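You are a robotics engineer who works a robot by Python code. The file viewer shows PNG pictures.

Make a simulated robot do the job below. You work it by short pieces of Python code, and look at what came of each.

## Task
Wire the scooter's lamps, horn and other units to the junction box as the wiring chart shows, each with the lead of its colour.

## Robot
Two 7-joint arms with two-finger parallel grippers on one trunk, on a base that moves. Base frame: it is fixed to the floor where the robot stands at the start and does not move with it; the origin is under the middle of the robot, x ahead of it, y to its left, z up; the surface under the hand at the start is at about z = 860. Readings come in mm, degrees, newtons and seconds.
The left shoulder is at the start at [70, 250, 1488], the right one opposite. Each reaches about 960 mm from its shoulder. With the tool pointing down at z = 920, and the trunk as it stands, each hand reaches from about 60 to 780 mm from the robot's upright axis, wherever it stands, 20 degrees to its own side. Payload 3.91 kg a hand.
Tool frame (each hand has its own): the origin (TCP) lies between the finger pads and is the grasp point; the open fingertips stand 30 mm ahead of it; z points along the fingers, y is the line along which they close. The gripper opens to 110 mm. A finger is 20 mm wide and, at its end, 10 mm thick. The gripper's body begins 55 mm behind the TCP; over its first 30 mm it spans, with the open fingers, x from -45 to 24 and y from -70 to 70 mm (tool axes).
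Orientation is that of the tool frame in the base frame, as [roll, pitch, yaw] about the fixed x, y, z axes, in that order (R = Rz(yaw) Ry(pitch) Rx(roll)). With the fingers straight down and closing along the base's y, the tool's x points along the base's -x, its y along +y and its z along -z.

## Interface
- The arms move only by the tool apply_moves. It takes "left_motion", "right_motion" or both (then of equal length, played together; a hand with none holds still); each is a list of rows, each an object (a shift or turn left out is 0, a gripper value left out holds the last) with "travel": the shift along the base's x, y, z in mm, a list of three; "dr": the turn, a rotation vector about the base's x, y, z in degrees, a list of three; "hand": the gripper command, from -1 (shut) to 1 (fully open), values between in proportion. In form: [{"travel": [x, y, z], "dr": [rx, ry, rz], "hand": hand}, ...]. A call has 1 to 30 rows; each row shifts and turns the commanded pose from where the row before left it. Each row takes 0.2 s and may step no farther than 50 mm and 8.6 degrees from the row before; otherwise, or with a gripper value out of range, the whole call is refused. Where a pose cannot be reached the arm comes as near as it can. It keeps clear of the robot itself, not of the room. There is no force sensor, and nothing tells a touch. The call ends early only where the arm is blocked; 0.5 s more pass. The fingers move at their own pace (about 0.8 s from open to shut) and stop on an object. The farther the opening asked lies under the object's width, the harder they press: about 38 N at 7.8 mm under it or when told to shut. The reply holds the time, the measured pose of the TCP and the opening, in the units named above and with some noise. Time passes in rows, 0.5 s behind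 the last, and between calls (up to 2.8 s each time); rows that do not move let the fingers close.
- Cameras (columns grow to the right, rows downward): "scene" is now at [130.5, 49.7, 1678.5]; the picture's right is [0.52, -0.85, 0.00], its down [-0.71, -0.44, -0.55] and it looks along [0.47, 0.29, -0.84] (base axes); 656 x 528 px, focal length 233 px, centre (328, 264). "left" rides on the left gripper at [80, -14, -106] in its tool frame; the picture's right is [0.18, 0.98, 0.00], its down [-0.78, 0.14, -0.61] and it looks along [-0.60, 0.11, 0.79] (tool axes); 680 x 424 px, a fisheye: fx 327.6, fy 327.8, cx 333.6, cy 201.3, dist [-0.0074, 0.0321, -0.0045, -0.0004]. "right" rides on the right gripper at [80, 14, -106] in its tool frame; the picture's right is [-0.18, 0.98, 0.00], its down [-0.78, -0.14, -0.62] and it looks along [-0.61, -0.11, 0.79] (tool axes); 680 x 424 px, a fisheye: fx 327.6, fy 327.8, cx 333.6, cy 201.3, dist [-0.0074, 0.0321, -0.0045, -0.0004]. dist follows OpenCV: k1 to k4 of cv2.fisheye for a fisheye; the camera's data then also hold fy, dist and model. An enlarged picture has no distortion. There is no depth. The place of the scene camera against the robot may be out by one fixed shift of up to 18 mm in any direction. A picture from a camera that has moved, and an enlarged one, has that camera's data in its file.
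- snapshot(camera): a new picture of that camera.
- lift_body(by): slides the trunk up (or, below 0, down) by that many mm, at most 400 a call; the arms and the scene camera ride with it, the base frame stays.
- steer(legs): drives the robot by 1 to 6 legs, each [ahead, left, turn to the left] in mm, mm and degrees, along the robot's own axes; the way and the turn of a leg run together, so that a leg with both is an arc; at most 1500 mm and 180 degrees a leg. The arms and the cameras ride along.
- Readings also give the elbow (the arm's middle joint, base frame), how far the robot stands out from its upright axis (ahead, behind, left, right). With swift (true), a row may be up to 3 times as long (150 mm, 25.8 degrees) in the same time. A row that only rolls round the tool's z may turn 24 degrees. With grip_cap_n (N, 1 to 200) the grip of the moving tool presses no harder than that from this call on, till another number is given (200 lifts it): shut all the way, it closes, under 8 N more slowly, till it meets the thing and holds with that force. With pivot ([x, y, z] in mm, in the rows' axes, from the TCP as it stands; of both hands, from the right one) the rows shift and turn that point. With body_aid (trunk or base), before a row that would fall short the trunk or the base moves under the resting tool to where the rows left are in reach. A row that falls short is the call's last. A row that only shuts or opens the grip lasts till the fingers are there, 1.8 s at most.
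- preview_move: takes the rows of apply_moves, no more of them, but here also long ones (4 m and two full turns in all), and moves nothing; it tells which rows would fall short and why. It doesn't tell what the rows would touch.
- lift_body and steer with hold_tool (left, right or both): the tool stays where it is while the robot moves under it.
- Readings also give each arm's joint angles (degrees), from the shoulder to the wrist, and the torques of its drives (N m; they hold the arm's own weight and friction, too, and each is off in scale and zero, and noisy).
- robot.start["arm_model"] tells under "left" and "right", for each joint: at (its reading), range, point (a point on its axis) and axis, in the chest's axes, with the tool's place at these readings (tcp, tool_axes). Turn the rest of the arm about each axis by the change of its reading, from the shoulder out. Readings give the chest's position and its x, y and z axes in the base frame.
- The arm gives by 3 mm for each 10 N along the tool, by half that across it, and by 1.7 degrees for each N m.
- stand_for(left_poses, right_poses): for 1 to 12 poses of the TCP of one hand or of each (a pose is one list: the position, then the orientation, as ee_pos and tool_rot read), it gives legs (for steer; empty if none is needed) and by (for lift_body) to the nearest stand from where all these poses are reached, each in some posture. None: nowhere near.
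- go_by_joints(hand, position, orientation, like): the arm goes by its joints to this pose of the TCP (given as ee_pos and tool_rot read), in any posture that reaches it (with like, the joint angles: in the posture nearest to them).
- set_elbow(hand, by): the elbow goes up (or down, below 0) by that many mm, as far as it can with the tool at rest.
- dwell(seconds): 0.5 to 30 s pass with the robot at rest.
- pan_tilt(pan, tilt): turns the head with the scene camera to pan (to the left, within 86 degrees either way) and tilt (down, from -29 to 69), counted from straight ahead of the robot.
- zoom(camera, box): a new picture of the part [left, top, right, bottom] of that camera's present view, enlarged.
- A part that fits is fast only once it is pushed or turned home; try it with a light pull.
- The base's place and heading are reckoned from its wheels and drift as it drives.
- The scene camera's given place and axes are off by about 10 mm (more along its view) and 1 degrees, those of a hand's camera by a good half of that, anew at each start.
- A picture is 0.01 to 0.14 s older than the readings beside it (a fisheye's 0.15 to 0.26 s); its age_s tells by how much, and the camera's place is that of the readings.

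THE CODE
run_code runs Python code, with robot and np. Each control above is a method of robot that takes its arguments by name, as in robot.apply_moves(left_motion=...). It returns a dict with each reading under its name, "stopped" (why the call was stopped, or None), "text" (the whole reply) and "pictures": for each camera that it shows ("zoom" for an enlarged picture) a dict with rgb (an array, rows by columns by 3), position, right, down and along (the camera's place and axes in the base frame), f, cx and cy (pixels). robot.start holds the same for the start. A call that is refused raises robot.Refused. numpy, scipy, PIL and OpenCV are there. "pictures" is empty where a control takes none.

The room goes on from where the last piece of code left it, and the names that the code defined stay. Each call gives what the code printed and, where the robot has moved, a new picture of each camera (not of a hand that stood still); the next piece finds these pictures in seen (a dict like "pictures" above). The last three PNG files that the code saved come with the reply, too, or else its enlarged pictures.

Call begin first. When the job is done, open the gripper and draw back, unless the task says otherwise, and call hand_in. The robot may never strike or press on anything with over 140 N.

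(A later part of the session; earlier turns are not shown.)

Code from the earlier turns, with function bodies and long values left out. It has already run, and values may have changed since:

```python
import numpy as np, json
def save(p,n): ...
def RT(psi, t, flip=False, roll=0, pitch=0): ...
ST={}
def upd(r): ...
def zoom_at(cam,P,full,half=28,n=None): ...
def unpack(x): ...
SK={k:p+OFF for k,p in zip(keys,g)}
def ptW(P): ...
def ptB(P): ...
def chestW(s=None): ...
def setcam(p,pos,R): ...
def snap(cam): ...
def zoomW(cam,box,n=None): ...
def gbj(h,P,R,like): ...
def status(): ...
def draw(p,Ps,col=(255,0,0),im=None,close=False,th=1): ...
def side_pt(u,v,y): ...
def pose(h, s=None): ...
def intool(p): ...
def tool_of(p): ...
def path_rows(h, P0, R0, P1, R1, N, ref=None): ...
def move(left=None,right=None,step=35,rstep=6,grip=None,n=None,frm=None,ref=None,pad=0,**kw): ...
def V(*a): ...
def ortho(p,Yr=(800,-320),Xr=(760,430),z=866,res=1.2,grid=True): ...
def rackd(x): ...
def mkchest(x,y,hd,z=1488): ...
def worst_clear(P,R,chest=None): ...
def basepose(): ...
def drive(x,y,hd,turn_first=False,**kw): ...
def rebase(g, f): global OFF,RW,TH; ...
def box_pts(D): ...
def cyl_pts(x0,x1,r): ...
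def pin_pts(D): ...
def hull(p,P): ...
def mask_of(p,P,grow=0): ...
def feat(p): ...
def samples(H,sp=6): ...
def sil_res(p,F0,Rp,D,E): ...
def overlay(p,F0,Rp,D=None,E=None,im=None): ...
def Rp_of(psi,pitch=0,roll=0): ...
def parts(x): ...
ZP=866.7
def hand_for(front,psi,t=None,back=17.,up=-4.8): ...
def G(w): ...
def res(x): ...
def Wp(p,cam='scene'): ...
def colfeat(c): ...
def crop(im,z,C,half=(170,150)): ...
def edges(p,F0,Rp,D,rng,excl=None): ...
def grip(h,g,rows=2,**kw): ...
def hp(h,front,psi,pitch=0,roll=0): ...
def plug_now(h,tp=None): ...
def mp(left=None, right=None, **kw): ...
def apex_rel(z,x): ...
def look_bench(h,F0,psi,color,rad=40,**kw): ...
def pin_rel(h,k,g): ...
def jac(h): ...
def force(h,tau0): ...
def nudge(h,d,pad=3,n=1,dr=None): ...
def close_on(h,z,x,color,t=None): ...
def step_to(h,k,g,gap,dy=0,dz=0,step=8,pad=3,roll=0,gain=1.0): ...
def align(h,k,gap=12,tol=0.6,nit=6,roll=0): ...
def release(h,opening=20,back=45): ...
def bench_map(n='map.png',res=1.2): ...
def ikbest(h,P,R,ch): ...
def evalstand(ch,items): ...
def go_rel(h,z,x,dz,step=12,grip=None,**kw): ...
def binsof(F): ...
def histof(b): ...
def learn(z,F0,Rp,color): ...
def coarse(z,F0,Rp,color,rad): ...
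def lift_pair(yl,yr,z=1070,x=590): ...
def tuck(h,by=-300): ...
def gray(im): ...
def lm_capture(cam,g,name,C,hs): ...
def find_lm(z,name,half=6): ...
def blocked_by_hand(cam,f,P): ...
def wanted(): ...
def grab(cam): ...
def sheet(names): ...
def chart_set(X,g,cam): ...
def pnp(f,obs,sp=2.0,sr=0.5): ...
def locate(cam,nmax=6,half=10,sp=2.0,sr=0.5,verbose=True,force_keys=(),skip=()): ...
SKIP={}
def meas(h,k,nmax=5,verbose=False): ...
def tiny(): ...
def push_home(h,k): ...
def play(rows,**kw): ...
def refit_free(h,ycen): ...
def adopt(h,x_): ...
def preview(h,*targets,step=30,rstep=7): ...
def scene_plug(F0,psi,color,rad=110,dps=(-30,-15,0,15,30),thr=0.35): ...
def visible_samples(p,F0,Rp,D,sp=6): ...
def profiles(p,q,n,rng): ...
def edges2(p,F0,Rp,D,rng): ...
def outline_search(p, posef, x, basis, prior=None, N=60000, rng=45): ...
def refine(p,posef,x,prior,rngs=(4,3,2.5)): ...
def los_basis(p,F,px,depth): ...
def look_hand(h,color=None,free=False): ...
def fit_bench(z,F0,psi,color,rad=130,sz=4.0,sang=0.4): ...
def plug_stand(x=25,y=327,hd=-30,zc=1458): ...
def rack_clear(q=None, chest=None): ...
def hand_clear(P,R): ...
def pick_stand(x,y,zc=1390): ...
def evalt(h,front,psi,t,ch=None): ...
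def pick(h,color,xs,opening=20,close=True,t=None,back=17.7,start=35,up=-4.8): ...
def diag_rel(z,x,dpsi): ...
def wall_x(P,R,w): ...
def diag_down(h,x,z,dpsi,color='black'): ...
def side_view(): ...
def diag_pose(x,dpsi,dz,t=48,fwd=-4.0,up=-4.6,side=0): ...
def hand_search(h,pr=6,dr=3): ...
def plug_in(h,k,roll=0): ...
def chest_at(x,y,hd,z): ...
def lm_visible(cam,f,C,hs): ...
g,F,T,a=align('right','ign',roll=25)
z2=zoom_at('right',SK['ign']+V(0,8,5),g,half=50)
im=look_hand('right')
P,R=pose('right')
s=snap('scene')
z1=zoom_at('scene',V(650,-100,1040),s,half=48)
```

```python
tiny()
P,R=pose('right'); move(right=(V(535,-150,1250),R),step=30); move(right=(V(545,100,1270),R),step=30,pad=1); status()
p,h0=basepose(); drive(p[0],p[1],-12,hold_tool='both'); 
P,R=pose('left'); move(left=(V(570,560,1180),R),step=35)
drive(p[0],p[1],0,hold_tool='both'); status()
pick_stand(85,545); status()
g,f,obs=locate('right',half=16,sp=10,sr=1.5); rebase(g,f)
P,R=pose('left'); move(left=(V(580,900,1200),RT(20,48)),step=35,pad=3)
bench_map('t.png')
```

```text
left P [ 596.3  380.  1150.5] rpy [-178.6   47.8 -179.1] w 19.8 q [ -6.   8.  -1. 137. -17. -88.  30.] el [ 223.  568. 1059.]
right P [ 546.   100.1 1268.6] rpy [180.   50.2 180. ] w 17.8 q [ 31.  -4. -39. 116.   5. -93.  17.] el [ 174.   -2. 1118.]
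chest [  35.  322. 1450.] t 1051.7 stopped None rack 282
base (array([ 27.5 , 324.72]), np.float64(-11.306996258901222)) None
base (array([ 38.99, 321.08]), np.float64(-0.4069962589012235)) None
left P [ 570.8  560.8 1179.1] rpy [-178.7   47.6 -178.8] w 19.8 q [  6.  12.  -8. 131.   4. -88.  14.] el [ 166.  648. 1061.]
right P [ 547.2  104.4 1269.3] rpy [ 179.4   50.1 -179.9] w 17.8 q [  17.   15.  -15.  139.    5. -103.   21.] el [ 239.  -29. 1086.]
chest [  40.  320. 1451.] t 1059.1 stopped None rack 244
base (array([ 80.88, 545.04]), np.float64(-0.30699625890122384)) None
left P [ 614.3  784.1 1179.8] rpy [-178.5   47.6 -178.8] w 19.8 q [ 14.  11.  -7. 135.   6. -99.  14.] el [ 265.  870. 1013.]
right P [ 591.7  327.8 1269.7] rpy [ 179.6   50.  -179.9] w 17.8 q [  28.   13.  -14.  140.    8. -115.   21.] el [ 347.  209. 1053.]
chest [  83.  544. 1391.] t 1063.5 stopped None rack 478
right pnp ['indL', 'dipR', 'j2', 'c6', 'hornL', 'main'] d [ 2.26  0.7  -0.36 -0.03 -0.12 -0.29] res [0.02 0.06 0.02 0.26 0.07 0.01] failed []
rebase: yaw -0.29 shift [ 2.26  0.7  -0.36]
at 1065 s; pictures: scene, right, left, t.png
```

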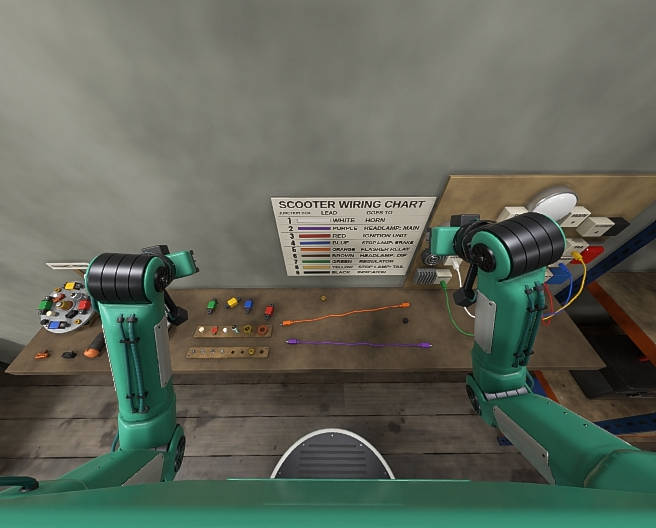

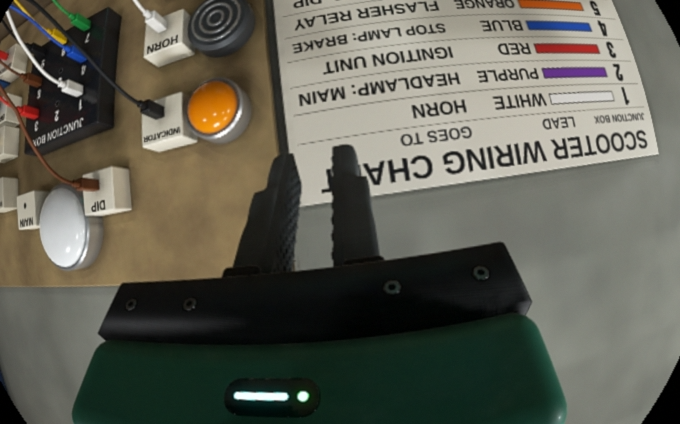

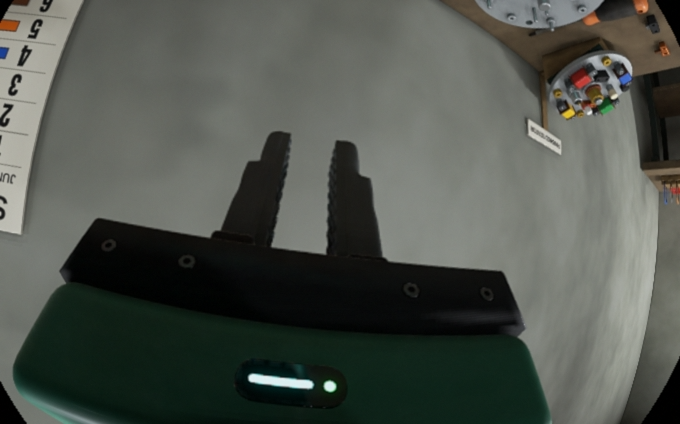

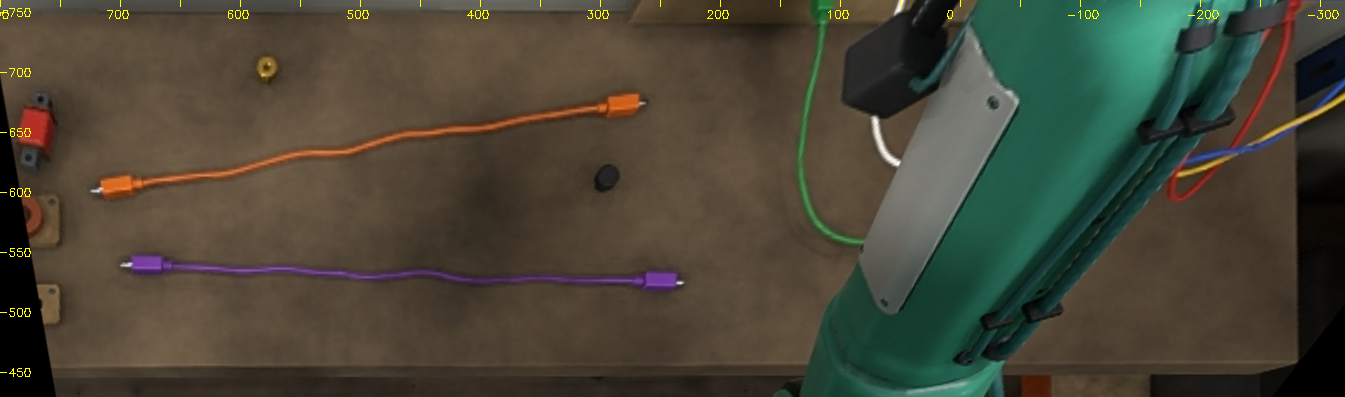

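```python
xl,iml=scene_plug(V(605,714,ZP),96,'orange',thr=0.3,dps=(-8,-4,0,4,8))
xr,imr=scene_plug(V(678,267,ZP),-85,'orange',thr=0.3,dps=(-8,-4,0,4,8)); tiny()
T0=hand_for(V(610,320,ZP+300),-25,50); T1=hand_for(V(630,310,ZP+170),-55,50); T2=hand_for(V(xr[0]-5,xr[1]+20,ZP+75),xr[3],50); T3=hand_for(V(xr[0],xr[1],ZP),xr[3],50)
print(preview('right',T0,T1,T2,T3)[:400], wall_x(*T3,20), T3[0]-T3[1][:,2]*185)
move(right=T0,step=35); move(right=T1,step=35); print(preview('right',T2,T3)[:300]); move(right=T2,step=25,pad=3); status()
s=snap('scene'); z1=zoom_at('scene',V(660,360,960),s,half=60); save(z1['rgb'],'t.png')
```

```text
scene orange [606.1 714.5 866.7 100. ] score 0.80
scene orange [678.4 269.6 866.7 -81. ] score 0.85
every row is in reach (np.float64(697.5068172108915), np.float64(725.0722547173345)) [ 650.98  442.76 1007.76]
every row is in reach
left P [ 580.4  901.7 1201.6] rpy [-179.9   48.  -159.9] w 19.8 q [  11.   16.    5.  140.    1. -106.   19.] el [ 253.  907. 1018.]
right P [668.7 321.4 962.6] rpy [-179.9   49.8   99.3] w 17.8 q [  18.   -9.  -15.   83.  -55. -103.   84.] el [ 295.  359. 1021.]
chest [  87.  548. 1391.] t 1069.7 stopped None rack 579
at 1070 s; pictures: scene, right, t.png
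```

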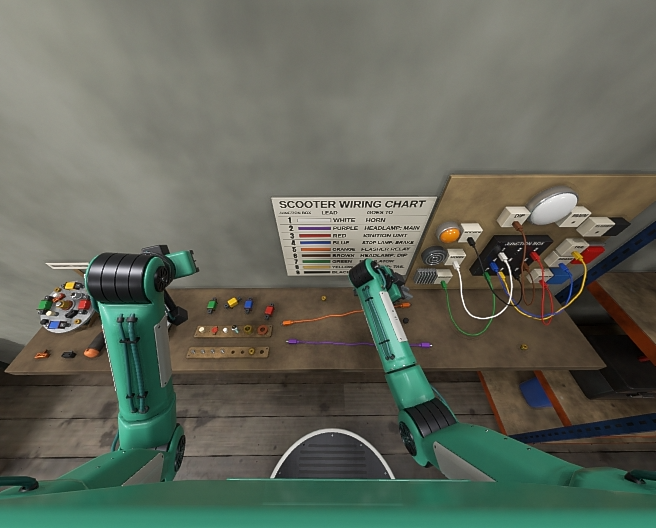

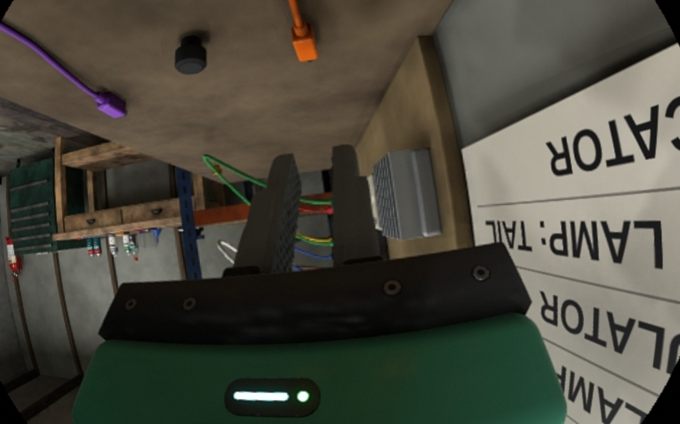

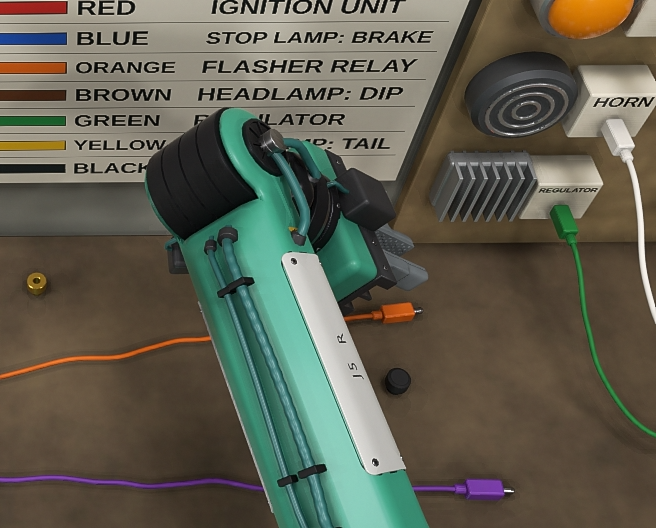

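```python
tiny(); pick('right','orange',xr,opening=20,t=50,up=-4.5,back=18.3); status()
```

```text
right orange plug [677.6 276.5 868.3 -83.4   0.2   0.2] q [124.     0.23   0.99] apex [-14.9   0.9  30.9] dyaw 2.1
right orange plug [678.  274.3 867.  -83.3   0.1   0.1] q [111.     0.22   0.94] apex [-19.5   0.9  10.6] dyaw 0.1
right orange plug [677.1 273.3 868.5 -83.3   0.    0.1] q [111.     0.24   0.97] apex [-18.    0.9  -0.7] dyaw 0.1
right orange plug [676.7 274.4 866.7 -83.3   0.2  -0.1] q [102.     0.25   0.92] apex [-18.4  -0.6  -5.1] dyaw 0.1
right orange plug [676.7 273.2 868.1 -83.4  -0.    0.1] q [107.     0.11   1.  ] apex [-18.2  -0.3  -4.4] dyaw -0.2
right orange in hand: front [17.81 -0.44  4.62] y/p/r [-0.4  0.6  0. ] q [40.    0.22  0.88] w 10.7
left P [ 580.1  901.8 1201.7] rpy [-179.9   48.  -159.9] w 19.8 q [  11.   16.    6.  140.    1. -106.   19.] el [ 253.  907. 1018.]
right P [672.8 307.4 891.9] rpy [-180.    49.9   96.5] w 10.7 q [ 18.  -8. -12.  72. -54. -96.  94.] el [ 296.  360. 1023.]
chest [  87.  548. 1391.] t 1077.0 stopped None rack 579
at 1077 s; pictures: scene, right, t.png
```

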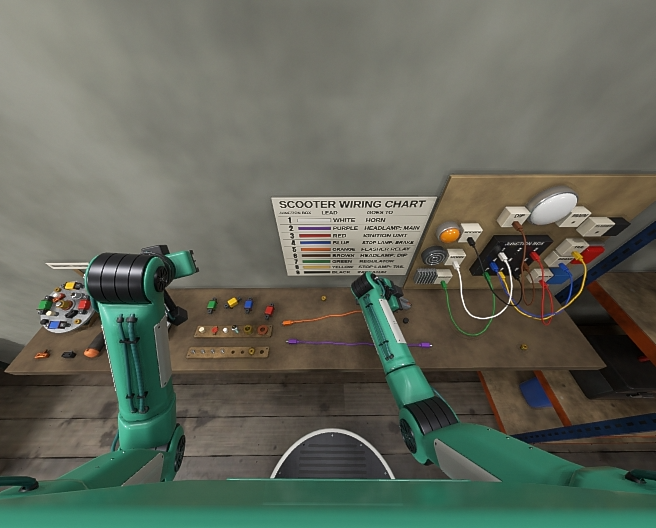

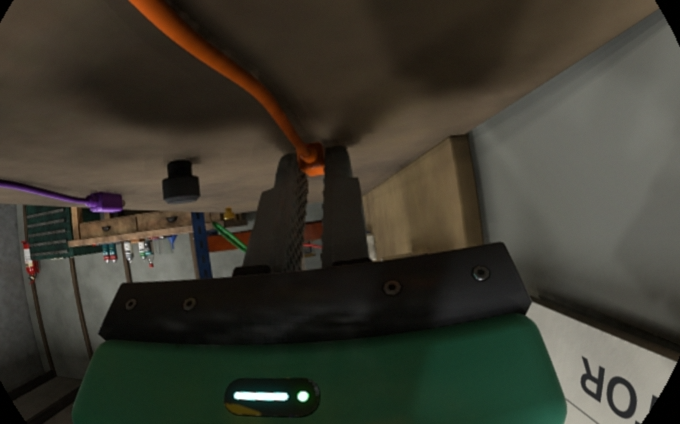

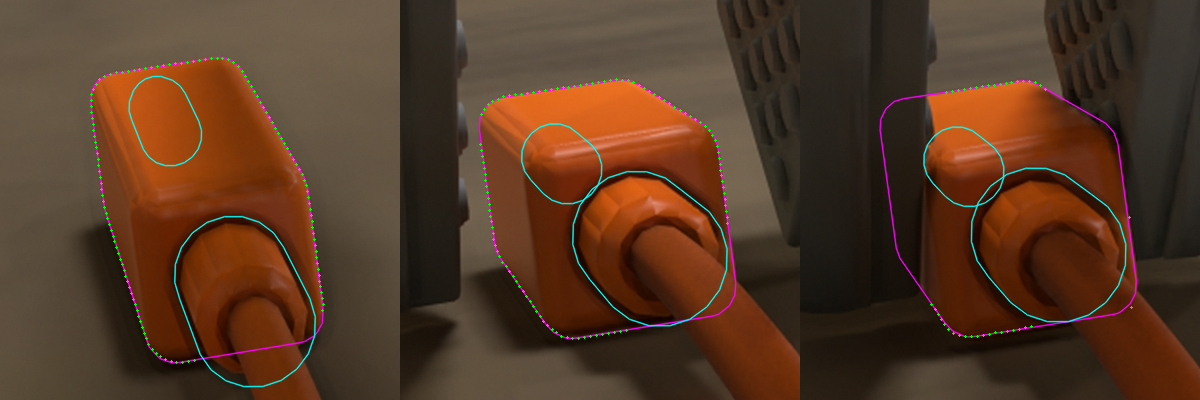

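```python
F,a=plug_now('right'); print(F,a)
mp(right=(F+V(0,3,38),a[2]),step=12)
mp(right=(F+V(-8,22,68),-48),step=12,pad=2)
drive(80,420,0,hold_tool='both'); upd(robot.dwell(seconds=0.5)); status()
xl,iml=scene_plug(V(606,714,ZP),96,'orange',thr=0.3,dps=(-8,-4,0,4,8))
s=snap('scene'); z1=zoom_at('scene',V(620,560,880),s,half=80); save(z1['rgb'],'t.png')
T1=hand_for(V(600,770,ZP+170),55); T2=hand_for(V(xl[0],xl[1]+10,ZP+75),xl[3]); T3=hand_for(V(xl[0],xl[1],ZP),xl[3])
print(preview('left',T1,T2,T3)[:400])
```

```text
[676.26 273.23 869.49] [  0.01   0.69 -83.86]
base (array([ 81.17, 420.  ]), np.float64(0.002184380965095656)) None
left P [ 581.7  904.1 1201.7] rpy [-179.8   48.  -159.6] w 19.8 q [  9.  23.  24. 131.  17. -98.  10.] el [ 225.  833. 1035.]
right P [647.  324.1 957.9] rpy [179.8  50.4 132.2] w 10.7 q [ 10.  -8. -30.  91. -51. -90.  72.] el [ 236.  240. 1006.]
chest [  84.  423. 1390.] t 1084.1 stopped None rack 457
scene orange [606.  715.  866.7 100. ] score 0.77
every row is in reach
at 1084 s; pictures: scene, right, t.png
```

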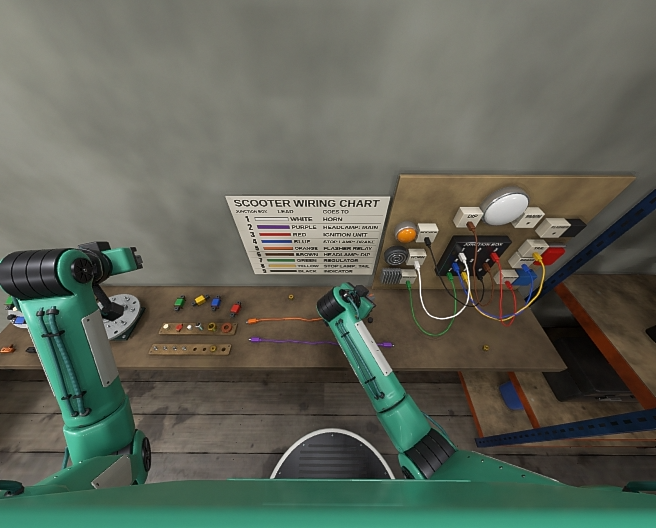

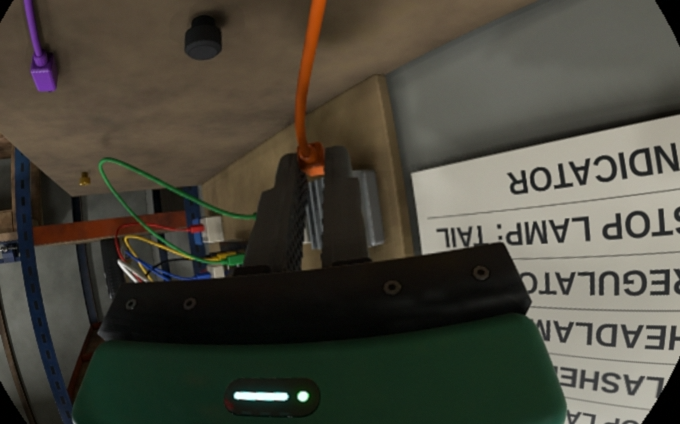

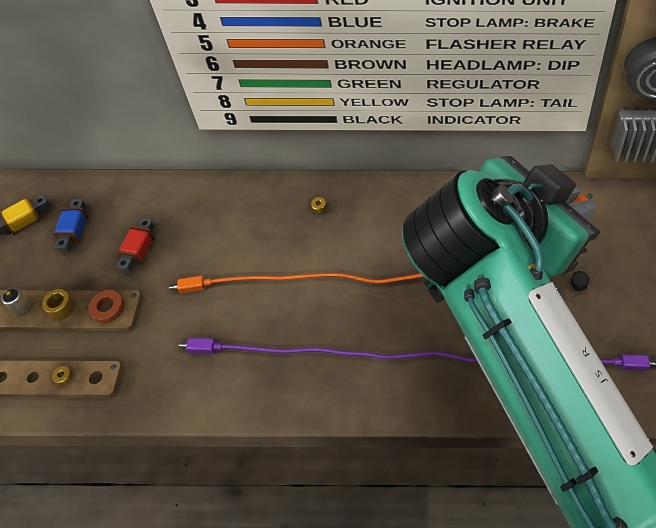

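```python
tiny()
move(left=T1,step=35); move(left=T2,step=25,pad=1); status()
pick('left','orange',xl,opening=20,up=-4.5,back=18.2); status()
```

```text
left P [611.9 693.  963.1] rpy [-179.9   47.9  -79.8] w 19.8 q [  15.   -9.   -7.   88.  -57. -112.   90.] el [ 269.  607. 1020.]
right P [645.  322.8 958.4] rpy [179.7  50.4 132.2] w 10.7 q [ 10.  -9. -30.  91. -51. -90.  72.] el [ 235.  239. 1004.]
chest [  83.  422. 1391.] t 1088.2 stopped None rack 457
left orange plug [606.4 715.2 867.8 100.2   0.1  -0.1] q [128.     0.27   0.98] apex [-16.9   0.1  31.3] dyaw -0.2
left orange plug [606.5 716.3 868.7 100.    0.2  -0.2] q [124.     0.29   0.96] apex [-18.8   0.5  10.9] dyaw 0.0
left orange plug [605.8 716.1 867.8  99.9  -0.    0. ] q [124.     0.24   0.99] apex [-18.4   0.1  -2.1] dyaw 0.2
left orange plug [606.2 716.6 867.6  99.8   0.   -0.1] q [124.     0.33   0.94] apex [-18.2  -0.   -4. ] dyaw 0.3
left orange in hand: front [17.47  0.05  4.31] y/p/r [ 0.1  0.7 -0.6] q [74.    0.35  0.99] w 10.7
left P [612.4 679.9 890. ] rpy [179.8  48.2 -80.1] w 10.7 q [  14.   -9.   -8.   78.  -54. -107.  100.] el [ 265.  609. 1016.]
right P [645.2 322.7 958.3] rpy [179.8  50.4 132.2] w 10.7 q [ 10.  -9. -30.  91. -51. -90.  72.] el [ 237.  245. 1008.]
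chest [  84.  420. 1391.] t 1093.7 stopped None rack 455
at 1094 s; pictures: scene, left, t.png
```

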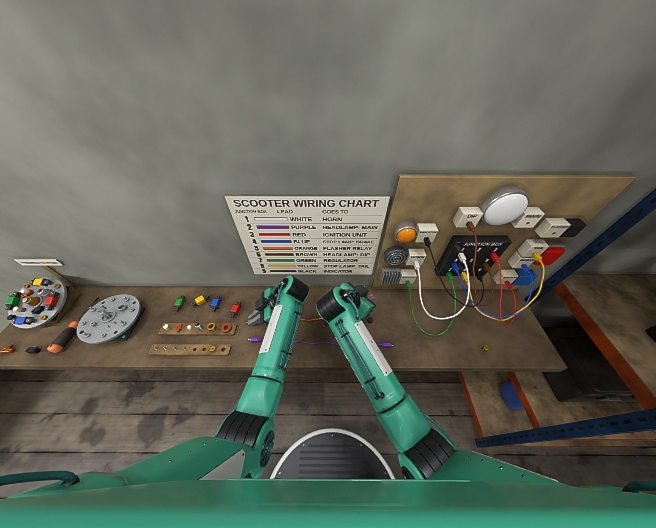

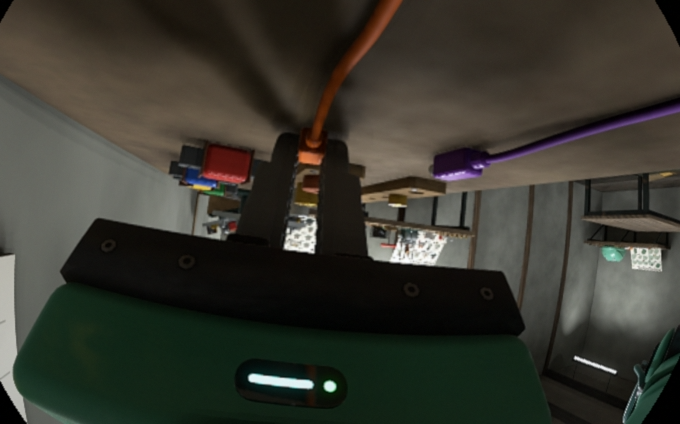

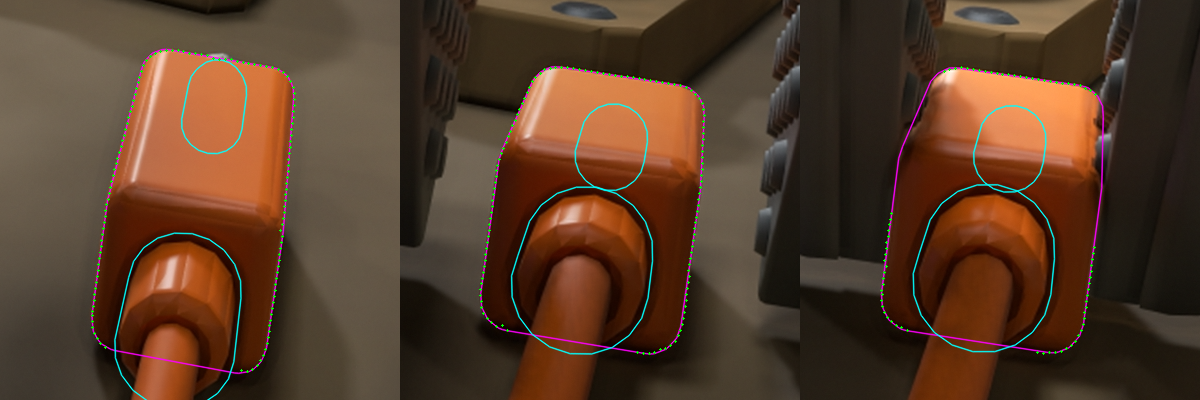

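```python
lift_pair(580,345,z=1130,x=620); status()
im1=look_hand('left'); im2=look_hand('right')
upd(robot.lift_body(by=62.0))
mp(left=((620,470,1240),0),right=((620,240,1240),0),step=30); status()
drive(35,330,0,hold_tool='both')
mp(left=((605,270,1240),0),right=((605,45,1240),0),step=30,pad=1); status()
plug_stand(30,325,-30,1452); status()
g,f,obs=locate('right',half=16,sp=10,sr=1.5); rebase(g,f); save(np.hstack([im1,im2]),'t.png')
```

```text
left P [ 587.9  582.  1151.5] rpy [179.5  48.3 179.5] w 10.7 q [  9.   5. -21. 135.  -9. -96.  18.] el [ 231.  702. 1001.]
right P [ 585.   345.6 1153.2] rpy [-179.7   50.8 -179.2] w 10.7 q [ 12.   2. -35. 131. -20. -96.  26.] el [ 248.  172. 1003.]
chest [  84.  420. 1392.] t 1099.5 stopped None rack 443
left orange in hand: front [17.79  0.07  4.18] y/p/r [ 0.1  0.8 -0.1] q [71.    0.39  0.87] w 10.7
right orange in hand: front [17.91 -0.47  4.62] y/p/r [-0.2 -0.1  0.2] q [39.    0.3   0.97] w 10.7
left P [ 584.8  469.7 1264. ] rpy [-179.8   49.3  179.7] w 10.7 q [  18.   -7.  -35.  130.  -23. -105.   22.] el [ 287.  614. 1082.]
right P [ 585.2  241.3 1263.2] rpy [-179.9   50.2 -179.8] w 10.7 q [  15.    8.  -18.  139.   -4. -104.   18.] el [ 273.  121. 1077.]
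chest [  84.  420. 1454.] t 1102.5 stopped None rack 393
base (array([ 32.74, 326.1 ]), np.float64(0.1021843809650953)) None
left P [ 571.6  269.5 1264.4] rpy [179.8  48.6 179.9] w 10.7 q [  29.  -11.  -46.  114.  -23. -106.   36.] el [ 302.  489. 1119.]
right P [ 570.7   44.6 1261.1] rpy [ 180.    50.2 -179.8] w 10.7 q [ 14.  15.  -1. 135.  12. -98.  11.] el [ 218.  -20. 1082.]
chest [  39.  329. 1453.] t 1113.2 stopped None rack 251
base (array([ 32.77, 329.54]), np.float64(-0.09781561903490577)) None
base (array([ 28.32, 327.6 ]), np.float64(-30.297815619034907)) None
left P [ 571.2  266.5 1264.2] rpy [-179.9   48.5  179.2] w 10.7 q [  18.    5.  -22.  136.  -28. -116.   32.] el [ 353.  458. 1081.]
right P [ 568.1   40.1 1262.5] rpy [-179.9   50.1  179.4] w 10.7 q [ 30.  -4. -30. 111.   8. -89.   8.] el [ 173.    1. 1119.]
chest [  32.  322. 1452.] t 1119.8 stopped None rack 283
right pnp ['dipR', 'main', 'j2', 'indL', 'tailL', 'flashL'] d [ 2.34  2.29  1.84 -0.01 -0.07  0.56] res [0.04 0.03 0.03 0.09 0.22 0.03] failed []
rebase: yaw 0.56 shift [2.34 2.29 1.84]
at 1120 s; pictures: scene, right, left, t.png
```

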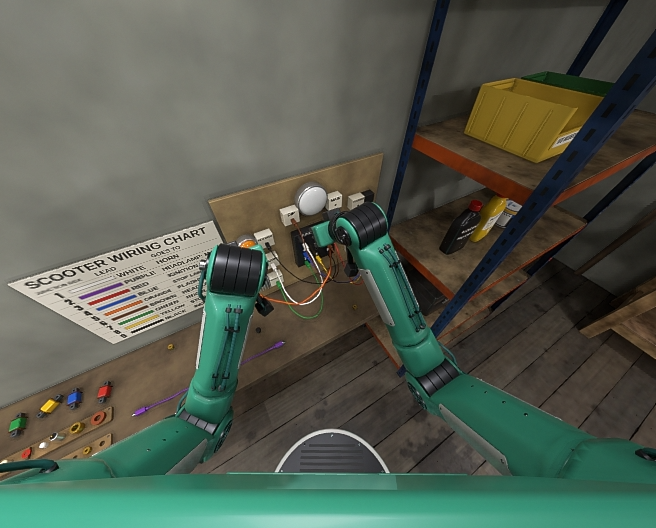

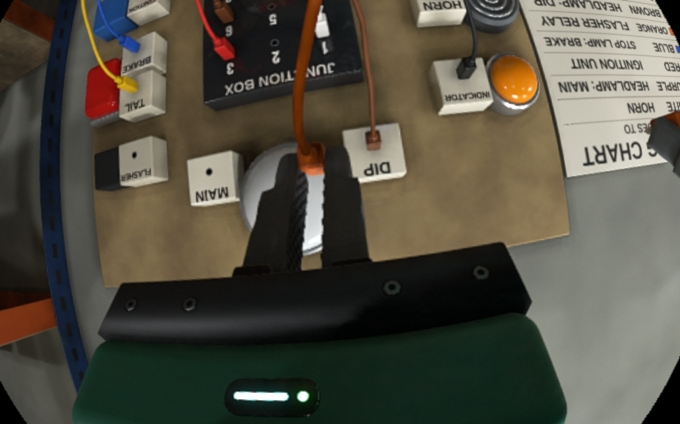

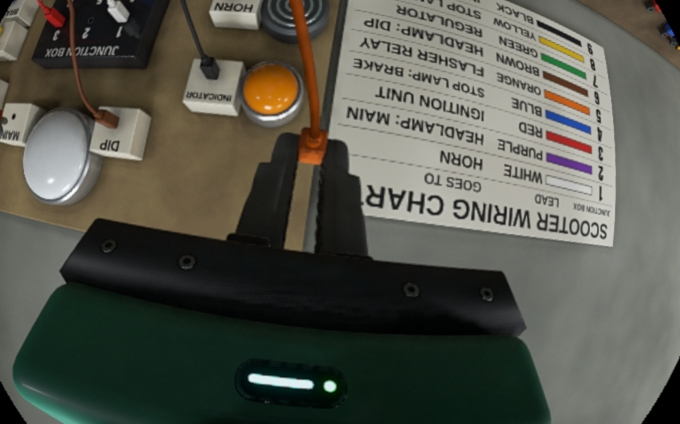

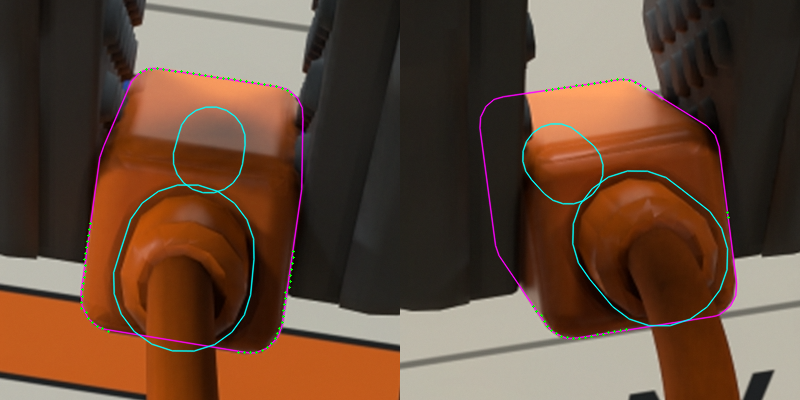

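```python
tiny()
mp(left=((610,110,1230),0),right=((605,-100,1225),0),step=25)
mp(left=((630,-5,1215),0),right=((605,-200,1205),0),step=22); status()
mp(left=((672,-12,1130),0),right=((610,-200,1190),0),step=15,pad=3); status()
s=snap('scene'); z1=zoom_at('scene',V(620,0,1110),s,half=55); save(z1['rgb'],'t.png')
```

```text
left P [ 594.7   -5.1 1237.3] rpy [179.7  48.9 179.8] w 10.7 q [  37.  -13.  -36.   92.  -34. -105.   53.] el [ 375.  292. 1155.]
right P [ 569.  -199.2 1227.3] rpy [-179.4   49.7 -179.2] w 10.7 q [ 34.  12. -12.  97.  32. -78. -11.] el [ 130. -119. 1140.]
chest [  32.  318. 1453.] t 1124.5 stopped None rack 113
left P [ 638.1  -10.6 1154.2] rpy [179.8  48.9 179.8] w 10.7 q [ 35. -10. -35.  82. -32. -93.  59.] el [ 373.  316. 1140.]
right P [ 575.2 -199.3 1214.3] rpy [-179.3   49.7 -179.2] w 10.7 q [ 34.  12. -12.  95.  31. -76. -12.] el [ 128. -115. 1139.]
chest [  33.  320. 1451.] t 1127.2 stopped None rack 116
at 1127 s; pictures: scene, right, left, t.png
```

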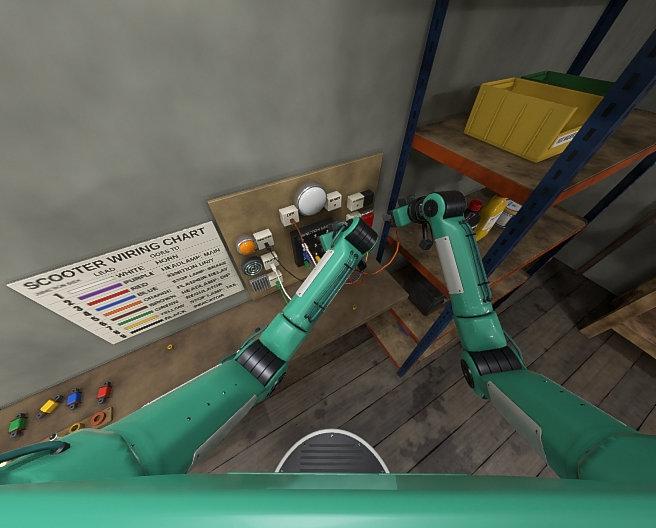

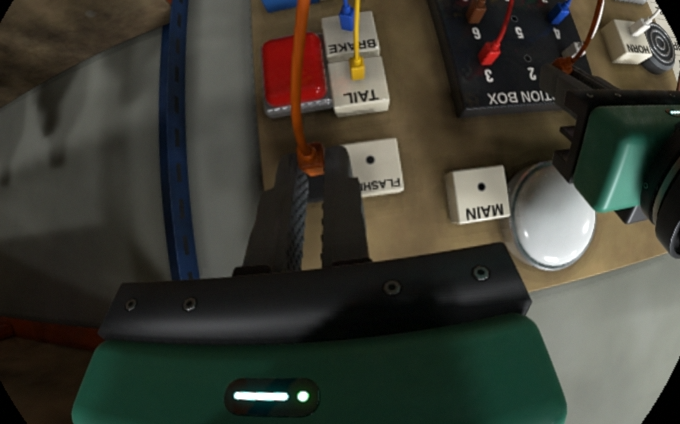

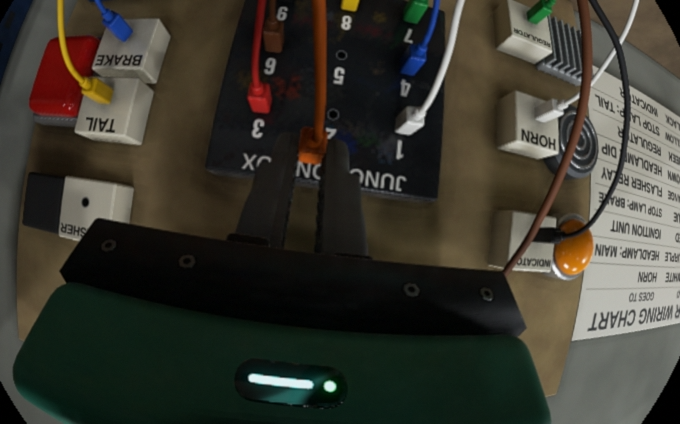

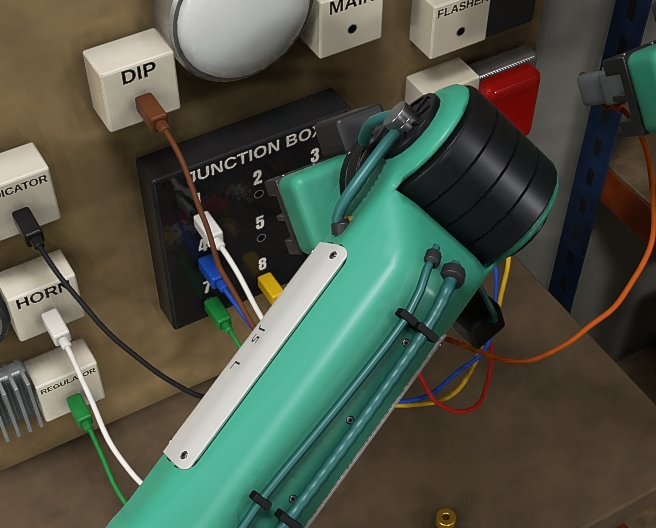

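```python
tiny()
tau0=np.array(ST['left_joint torques'])
mp(left=((678,-4,1080),0),right=((615,-195,1175),0),step=12)
mp(left=(SK['j5']+V(-30,0,0),0),step=10,pad=3); status()
im=look_hand('left'); save(im,'t2.png'); meas('left','j5')
s=snap('scene'); z1=zoom_at('scene',V(620,0,1090),s,half=55); save(z1['rgb'],'t.png')
```

```text
left P [ 651.9   -0.2 1069.8] rpy [179.4  48.8 179.6] w 10.7 q [ 31.  -8. -35.  75. -33. -83.  64.] el [ 366.  336. 1121.]
right P [ 580.6 -194.3 1196. ] rpy [ 179.9   49.9 -179.8] w 10.7 q [ 33.  12. -13.  94.  31. -74. -12.] el [ 123. -110. 1132.]
chest [  33.  321. 1451.] t 1130.1 stopped None rack 121
left orange in hand: front [17.54  0.06  4.27] y/p/r [0.1 0.6 0.2] q [73.    0.16  1.  ] w 10.7
left j5 front [-31.23   0.41   1.08] tip [0.41 1.13] rpy [ 0.7 -0.3 -0. ] d6 hornR brakeR d7 regR e0.10
at 1130 s; pictures: scene, right, left, t2.png, t.png
```

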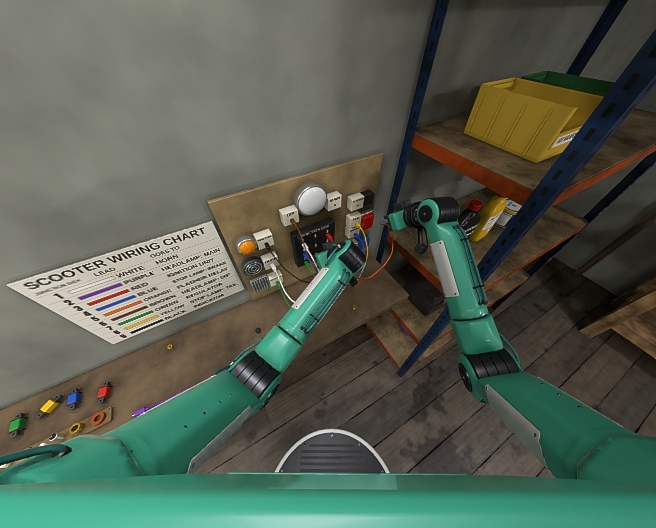

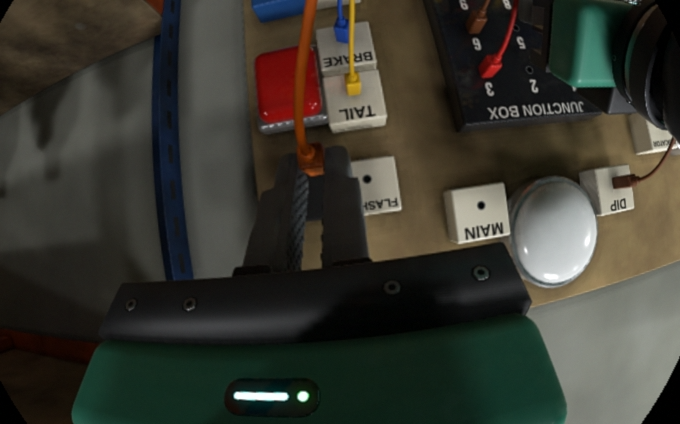

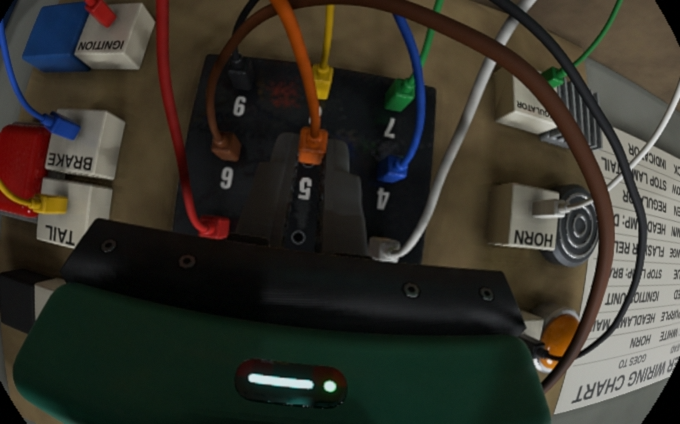

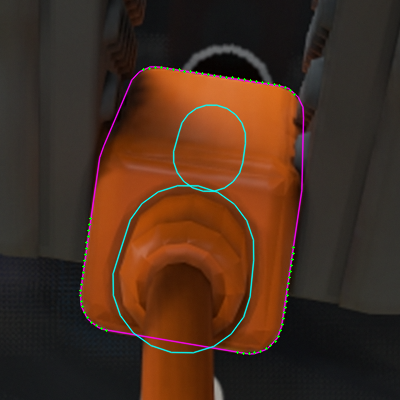

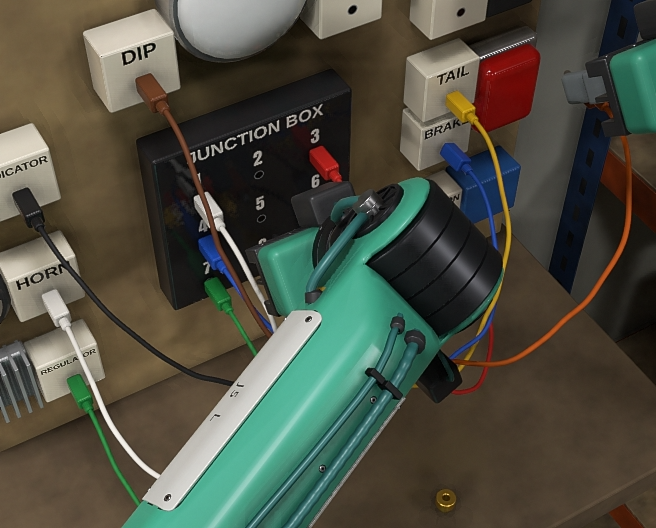

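```python
tiny(); plug_in('left','j5')
```

```text
left j5 front [-31.23   0.41   1.08] tip [0.41 1.13] rpy [ 0.7 -0.3 -0. ] d6 hornR brakeR d7 regR e0.10
left j5 front [-11.46   0.09   0.1 ] tip [0.09 0.07] rpy [-0.   0.2  0. ] d6 hornR brakeR d7 regR e0.09
left orange in hand: front [17.65  0.06  4.26] y/p/r [ 0.   0.5 -0. ] q [73.    0.24  1.  ] w 10.7
left j5 front [-11.35   0.09   0.08] tip [0.09 0.05] rpy [-0.2  0.2  0. ] d6 hornR brakeR d7 regR e0.09
left j5 front [-7.35  0.16  0.12] tip [0.17 0.08] rpy [-0.2  0.3  0. ] d6 hornR brakeR d7 regR e0.08
   cmd -5.5 force [ 3.4 -0.6 -0.1]
left j5 front [-4.48  0.14  0.17] tip [0.16 0.08] rpy [-0.1  0.6  0.1] d6 hornR brakeR d7 regR e0.11
   cmd 0.5 force [ 9.6 -2.3 -0.2]
left j5 front [-0.05  0.14  0.12] tip [0.16 0.03] rpy [-0.1  0.6  0.1] d6 hornR brakeR d7 regR e0.10
   cmd 4.5 force [ 9.8 -3.   0. ]
left j5 front [-0.04  0.13  0.13] tip [0.16 0.01] rpy [-0.   0.8  0.1] d6 hornR brakeR d7 regR e0.10
   cmd 7.0 force [15.  -4.1  0.6]
left j5 front [-0.09  0.21  0.07] tip [0.19 0.09] rpy [-0.3 -0.1 -0.1] d6 hornR brakeR d7 regR e0.09
   pull test: moved -0.05 force [-6.   2.4  0.2]
left orange in hand: front [17.46  0.07  4.3 ] y/p/r [ 0.1  0.5 -0.5] q [73.    0.17  1.  ] w 10.7
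left P [ 681.8   -1.  1069.7] rpy [-179.4   48.4 -179.5] w 10.7 q [ 34.  -8. -34.  71. -31. -80.  64.] el [ 387.  332. 1134.]
right P [ 581.1 -194.1 1196.2] rpy [ 179.9   49.8 -179.7] w 10.7 q [ 33.  12. -13.  94.  31. -74. -12.] el [ 129. -108. 1132.]
chest [  32.  319. 1452.] t 1138.0 stopped None rack 119
at 1138 s; pictures: scene, left, t.png
```

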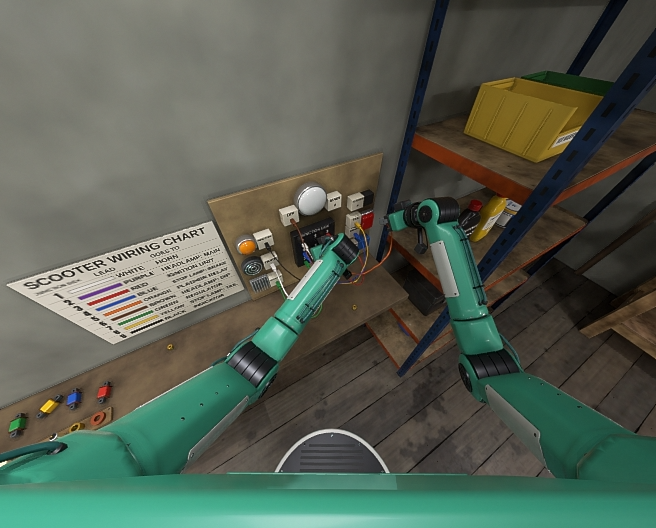

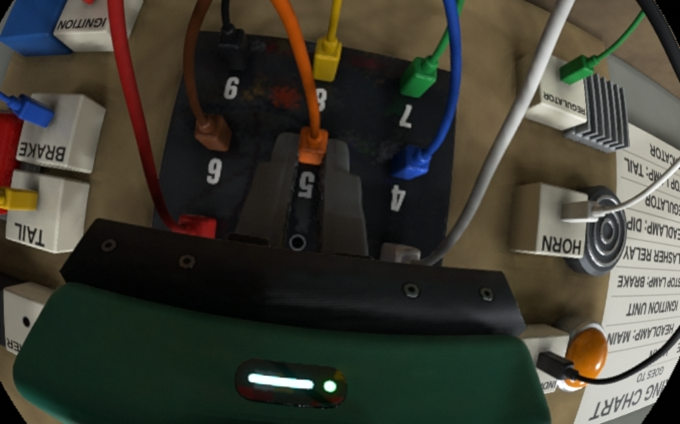

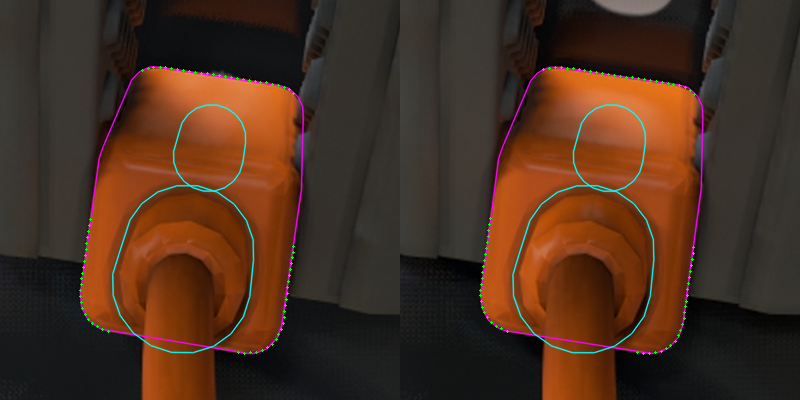

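```python
release('left',18,45)
P,R=pose('left'); move(left=(V(636,-10,1150),R),step=12,pad=3)
f1=snap('left')
move(left=(V(600,-8,1235),R),step=18,pad=3); status()
s=snap('scene'); z1=zoom_at('scene',V(620,0,1090),s,half=55); save(f1['rgb'],'t2.png'); save(z1['rgb'],'t.png')
```

```text
left P [ 601.2   -9.  1233.1] rpy [-179.5   48.4 -179.6] w 17.9 q [  37.  -13.  -36.   90.  -33. -104.   53.] el [ 377.  295. 1152.]
right P [ 581.4 -194.2 1196.2] rpy [ 179.9   49.8 -179.7] w 10.7 q [ 33.  12. -13.  94.  31. -74. -12.] el [ 125. -108. 1133.]
chest [  33.  320. 1452.] t 1143.5 stopped None rack 120
at 1144 s; pictures: scene, left, t2.png, t.png
```

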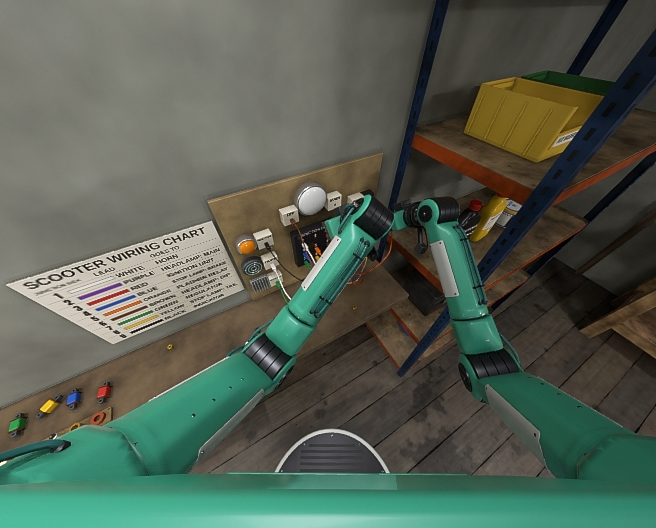

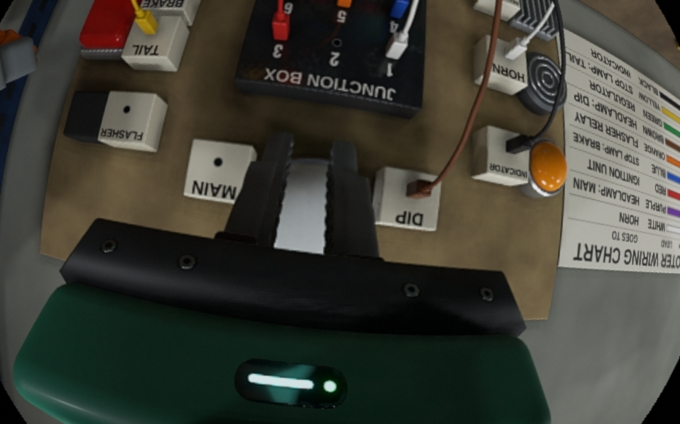

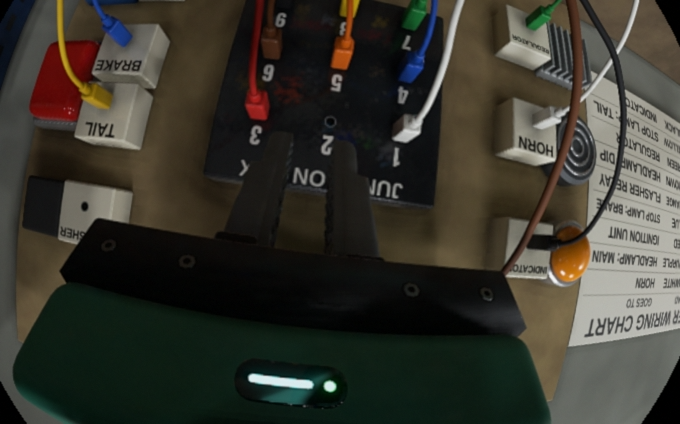

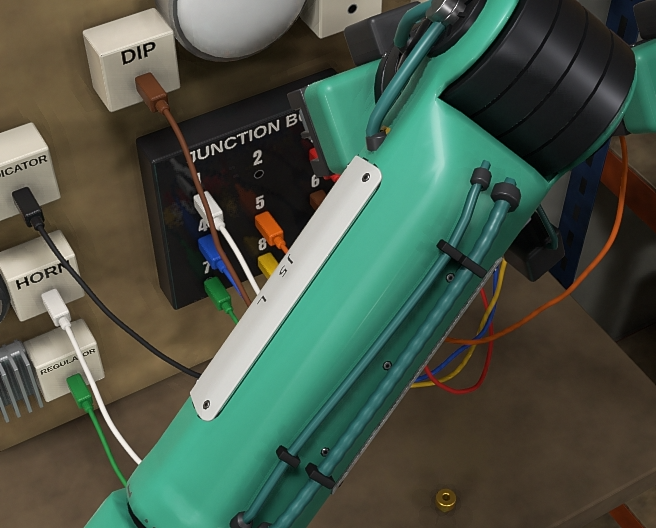

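```python
P,R=pose('left')
move(left=(V(595,150,1245),R),step=30); move(left=(V(600,290,1210),R),step=30); move(left=(V(595,380,1150),R),step=30,pad=1)
mp(right=(SK['flash']+V(-35,0,0),0),step=15,pad=3); status()
im=look_hand('right'); save(im,'t2.png'); meas('right','flash')
s=snap('scene'); z1=zoom_at('scene',V(620,-60,1090),s,half=55); save(z1['rgb'],'t.png')
```

```text
left P [ 595.9  381.1 1151.2] rpy [-179.3   48.5 -179.1] w 17.9 q [ -7.   9.  -1. 137. -17. -88.  30.] el [ 220.  566. 1056.]
right P [ 644.9 -168.3 1200.3] rpy [-179.8   50.1 -179.9] w 10.7 q [ 39.   6. -16.  84.  27. -70. -11.] el [ 178.  -92. 1154.]
chest [  33.  321. 1453.] t 1150.9 stopped None rack 143
right orange in hand: front [17.9  -0.44  4.54] y/p/r [-0.3  0.1  0.1] q [39.    0.11  0.9 ] w 10.7
right flash front [-36.72   0.31   1.9 ] tip [0.24 1.94] rpy [-0.  -0.2 -0.4] main tailL j2 dipR jbR e0.19
at 1151 s; pictures: scene, right, left, t2.png, t.png
```

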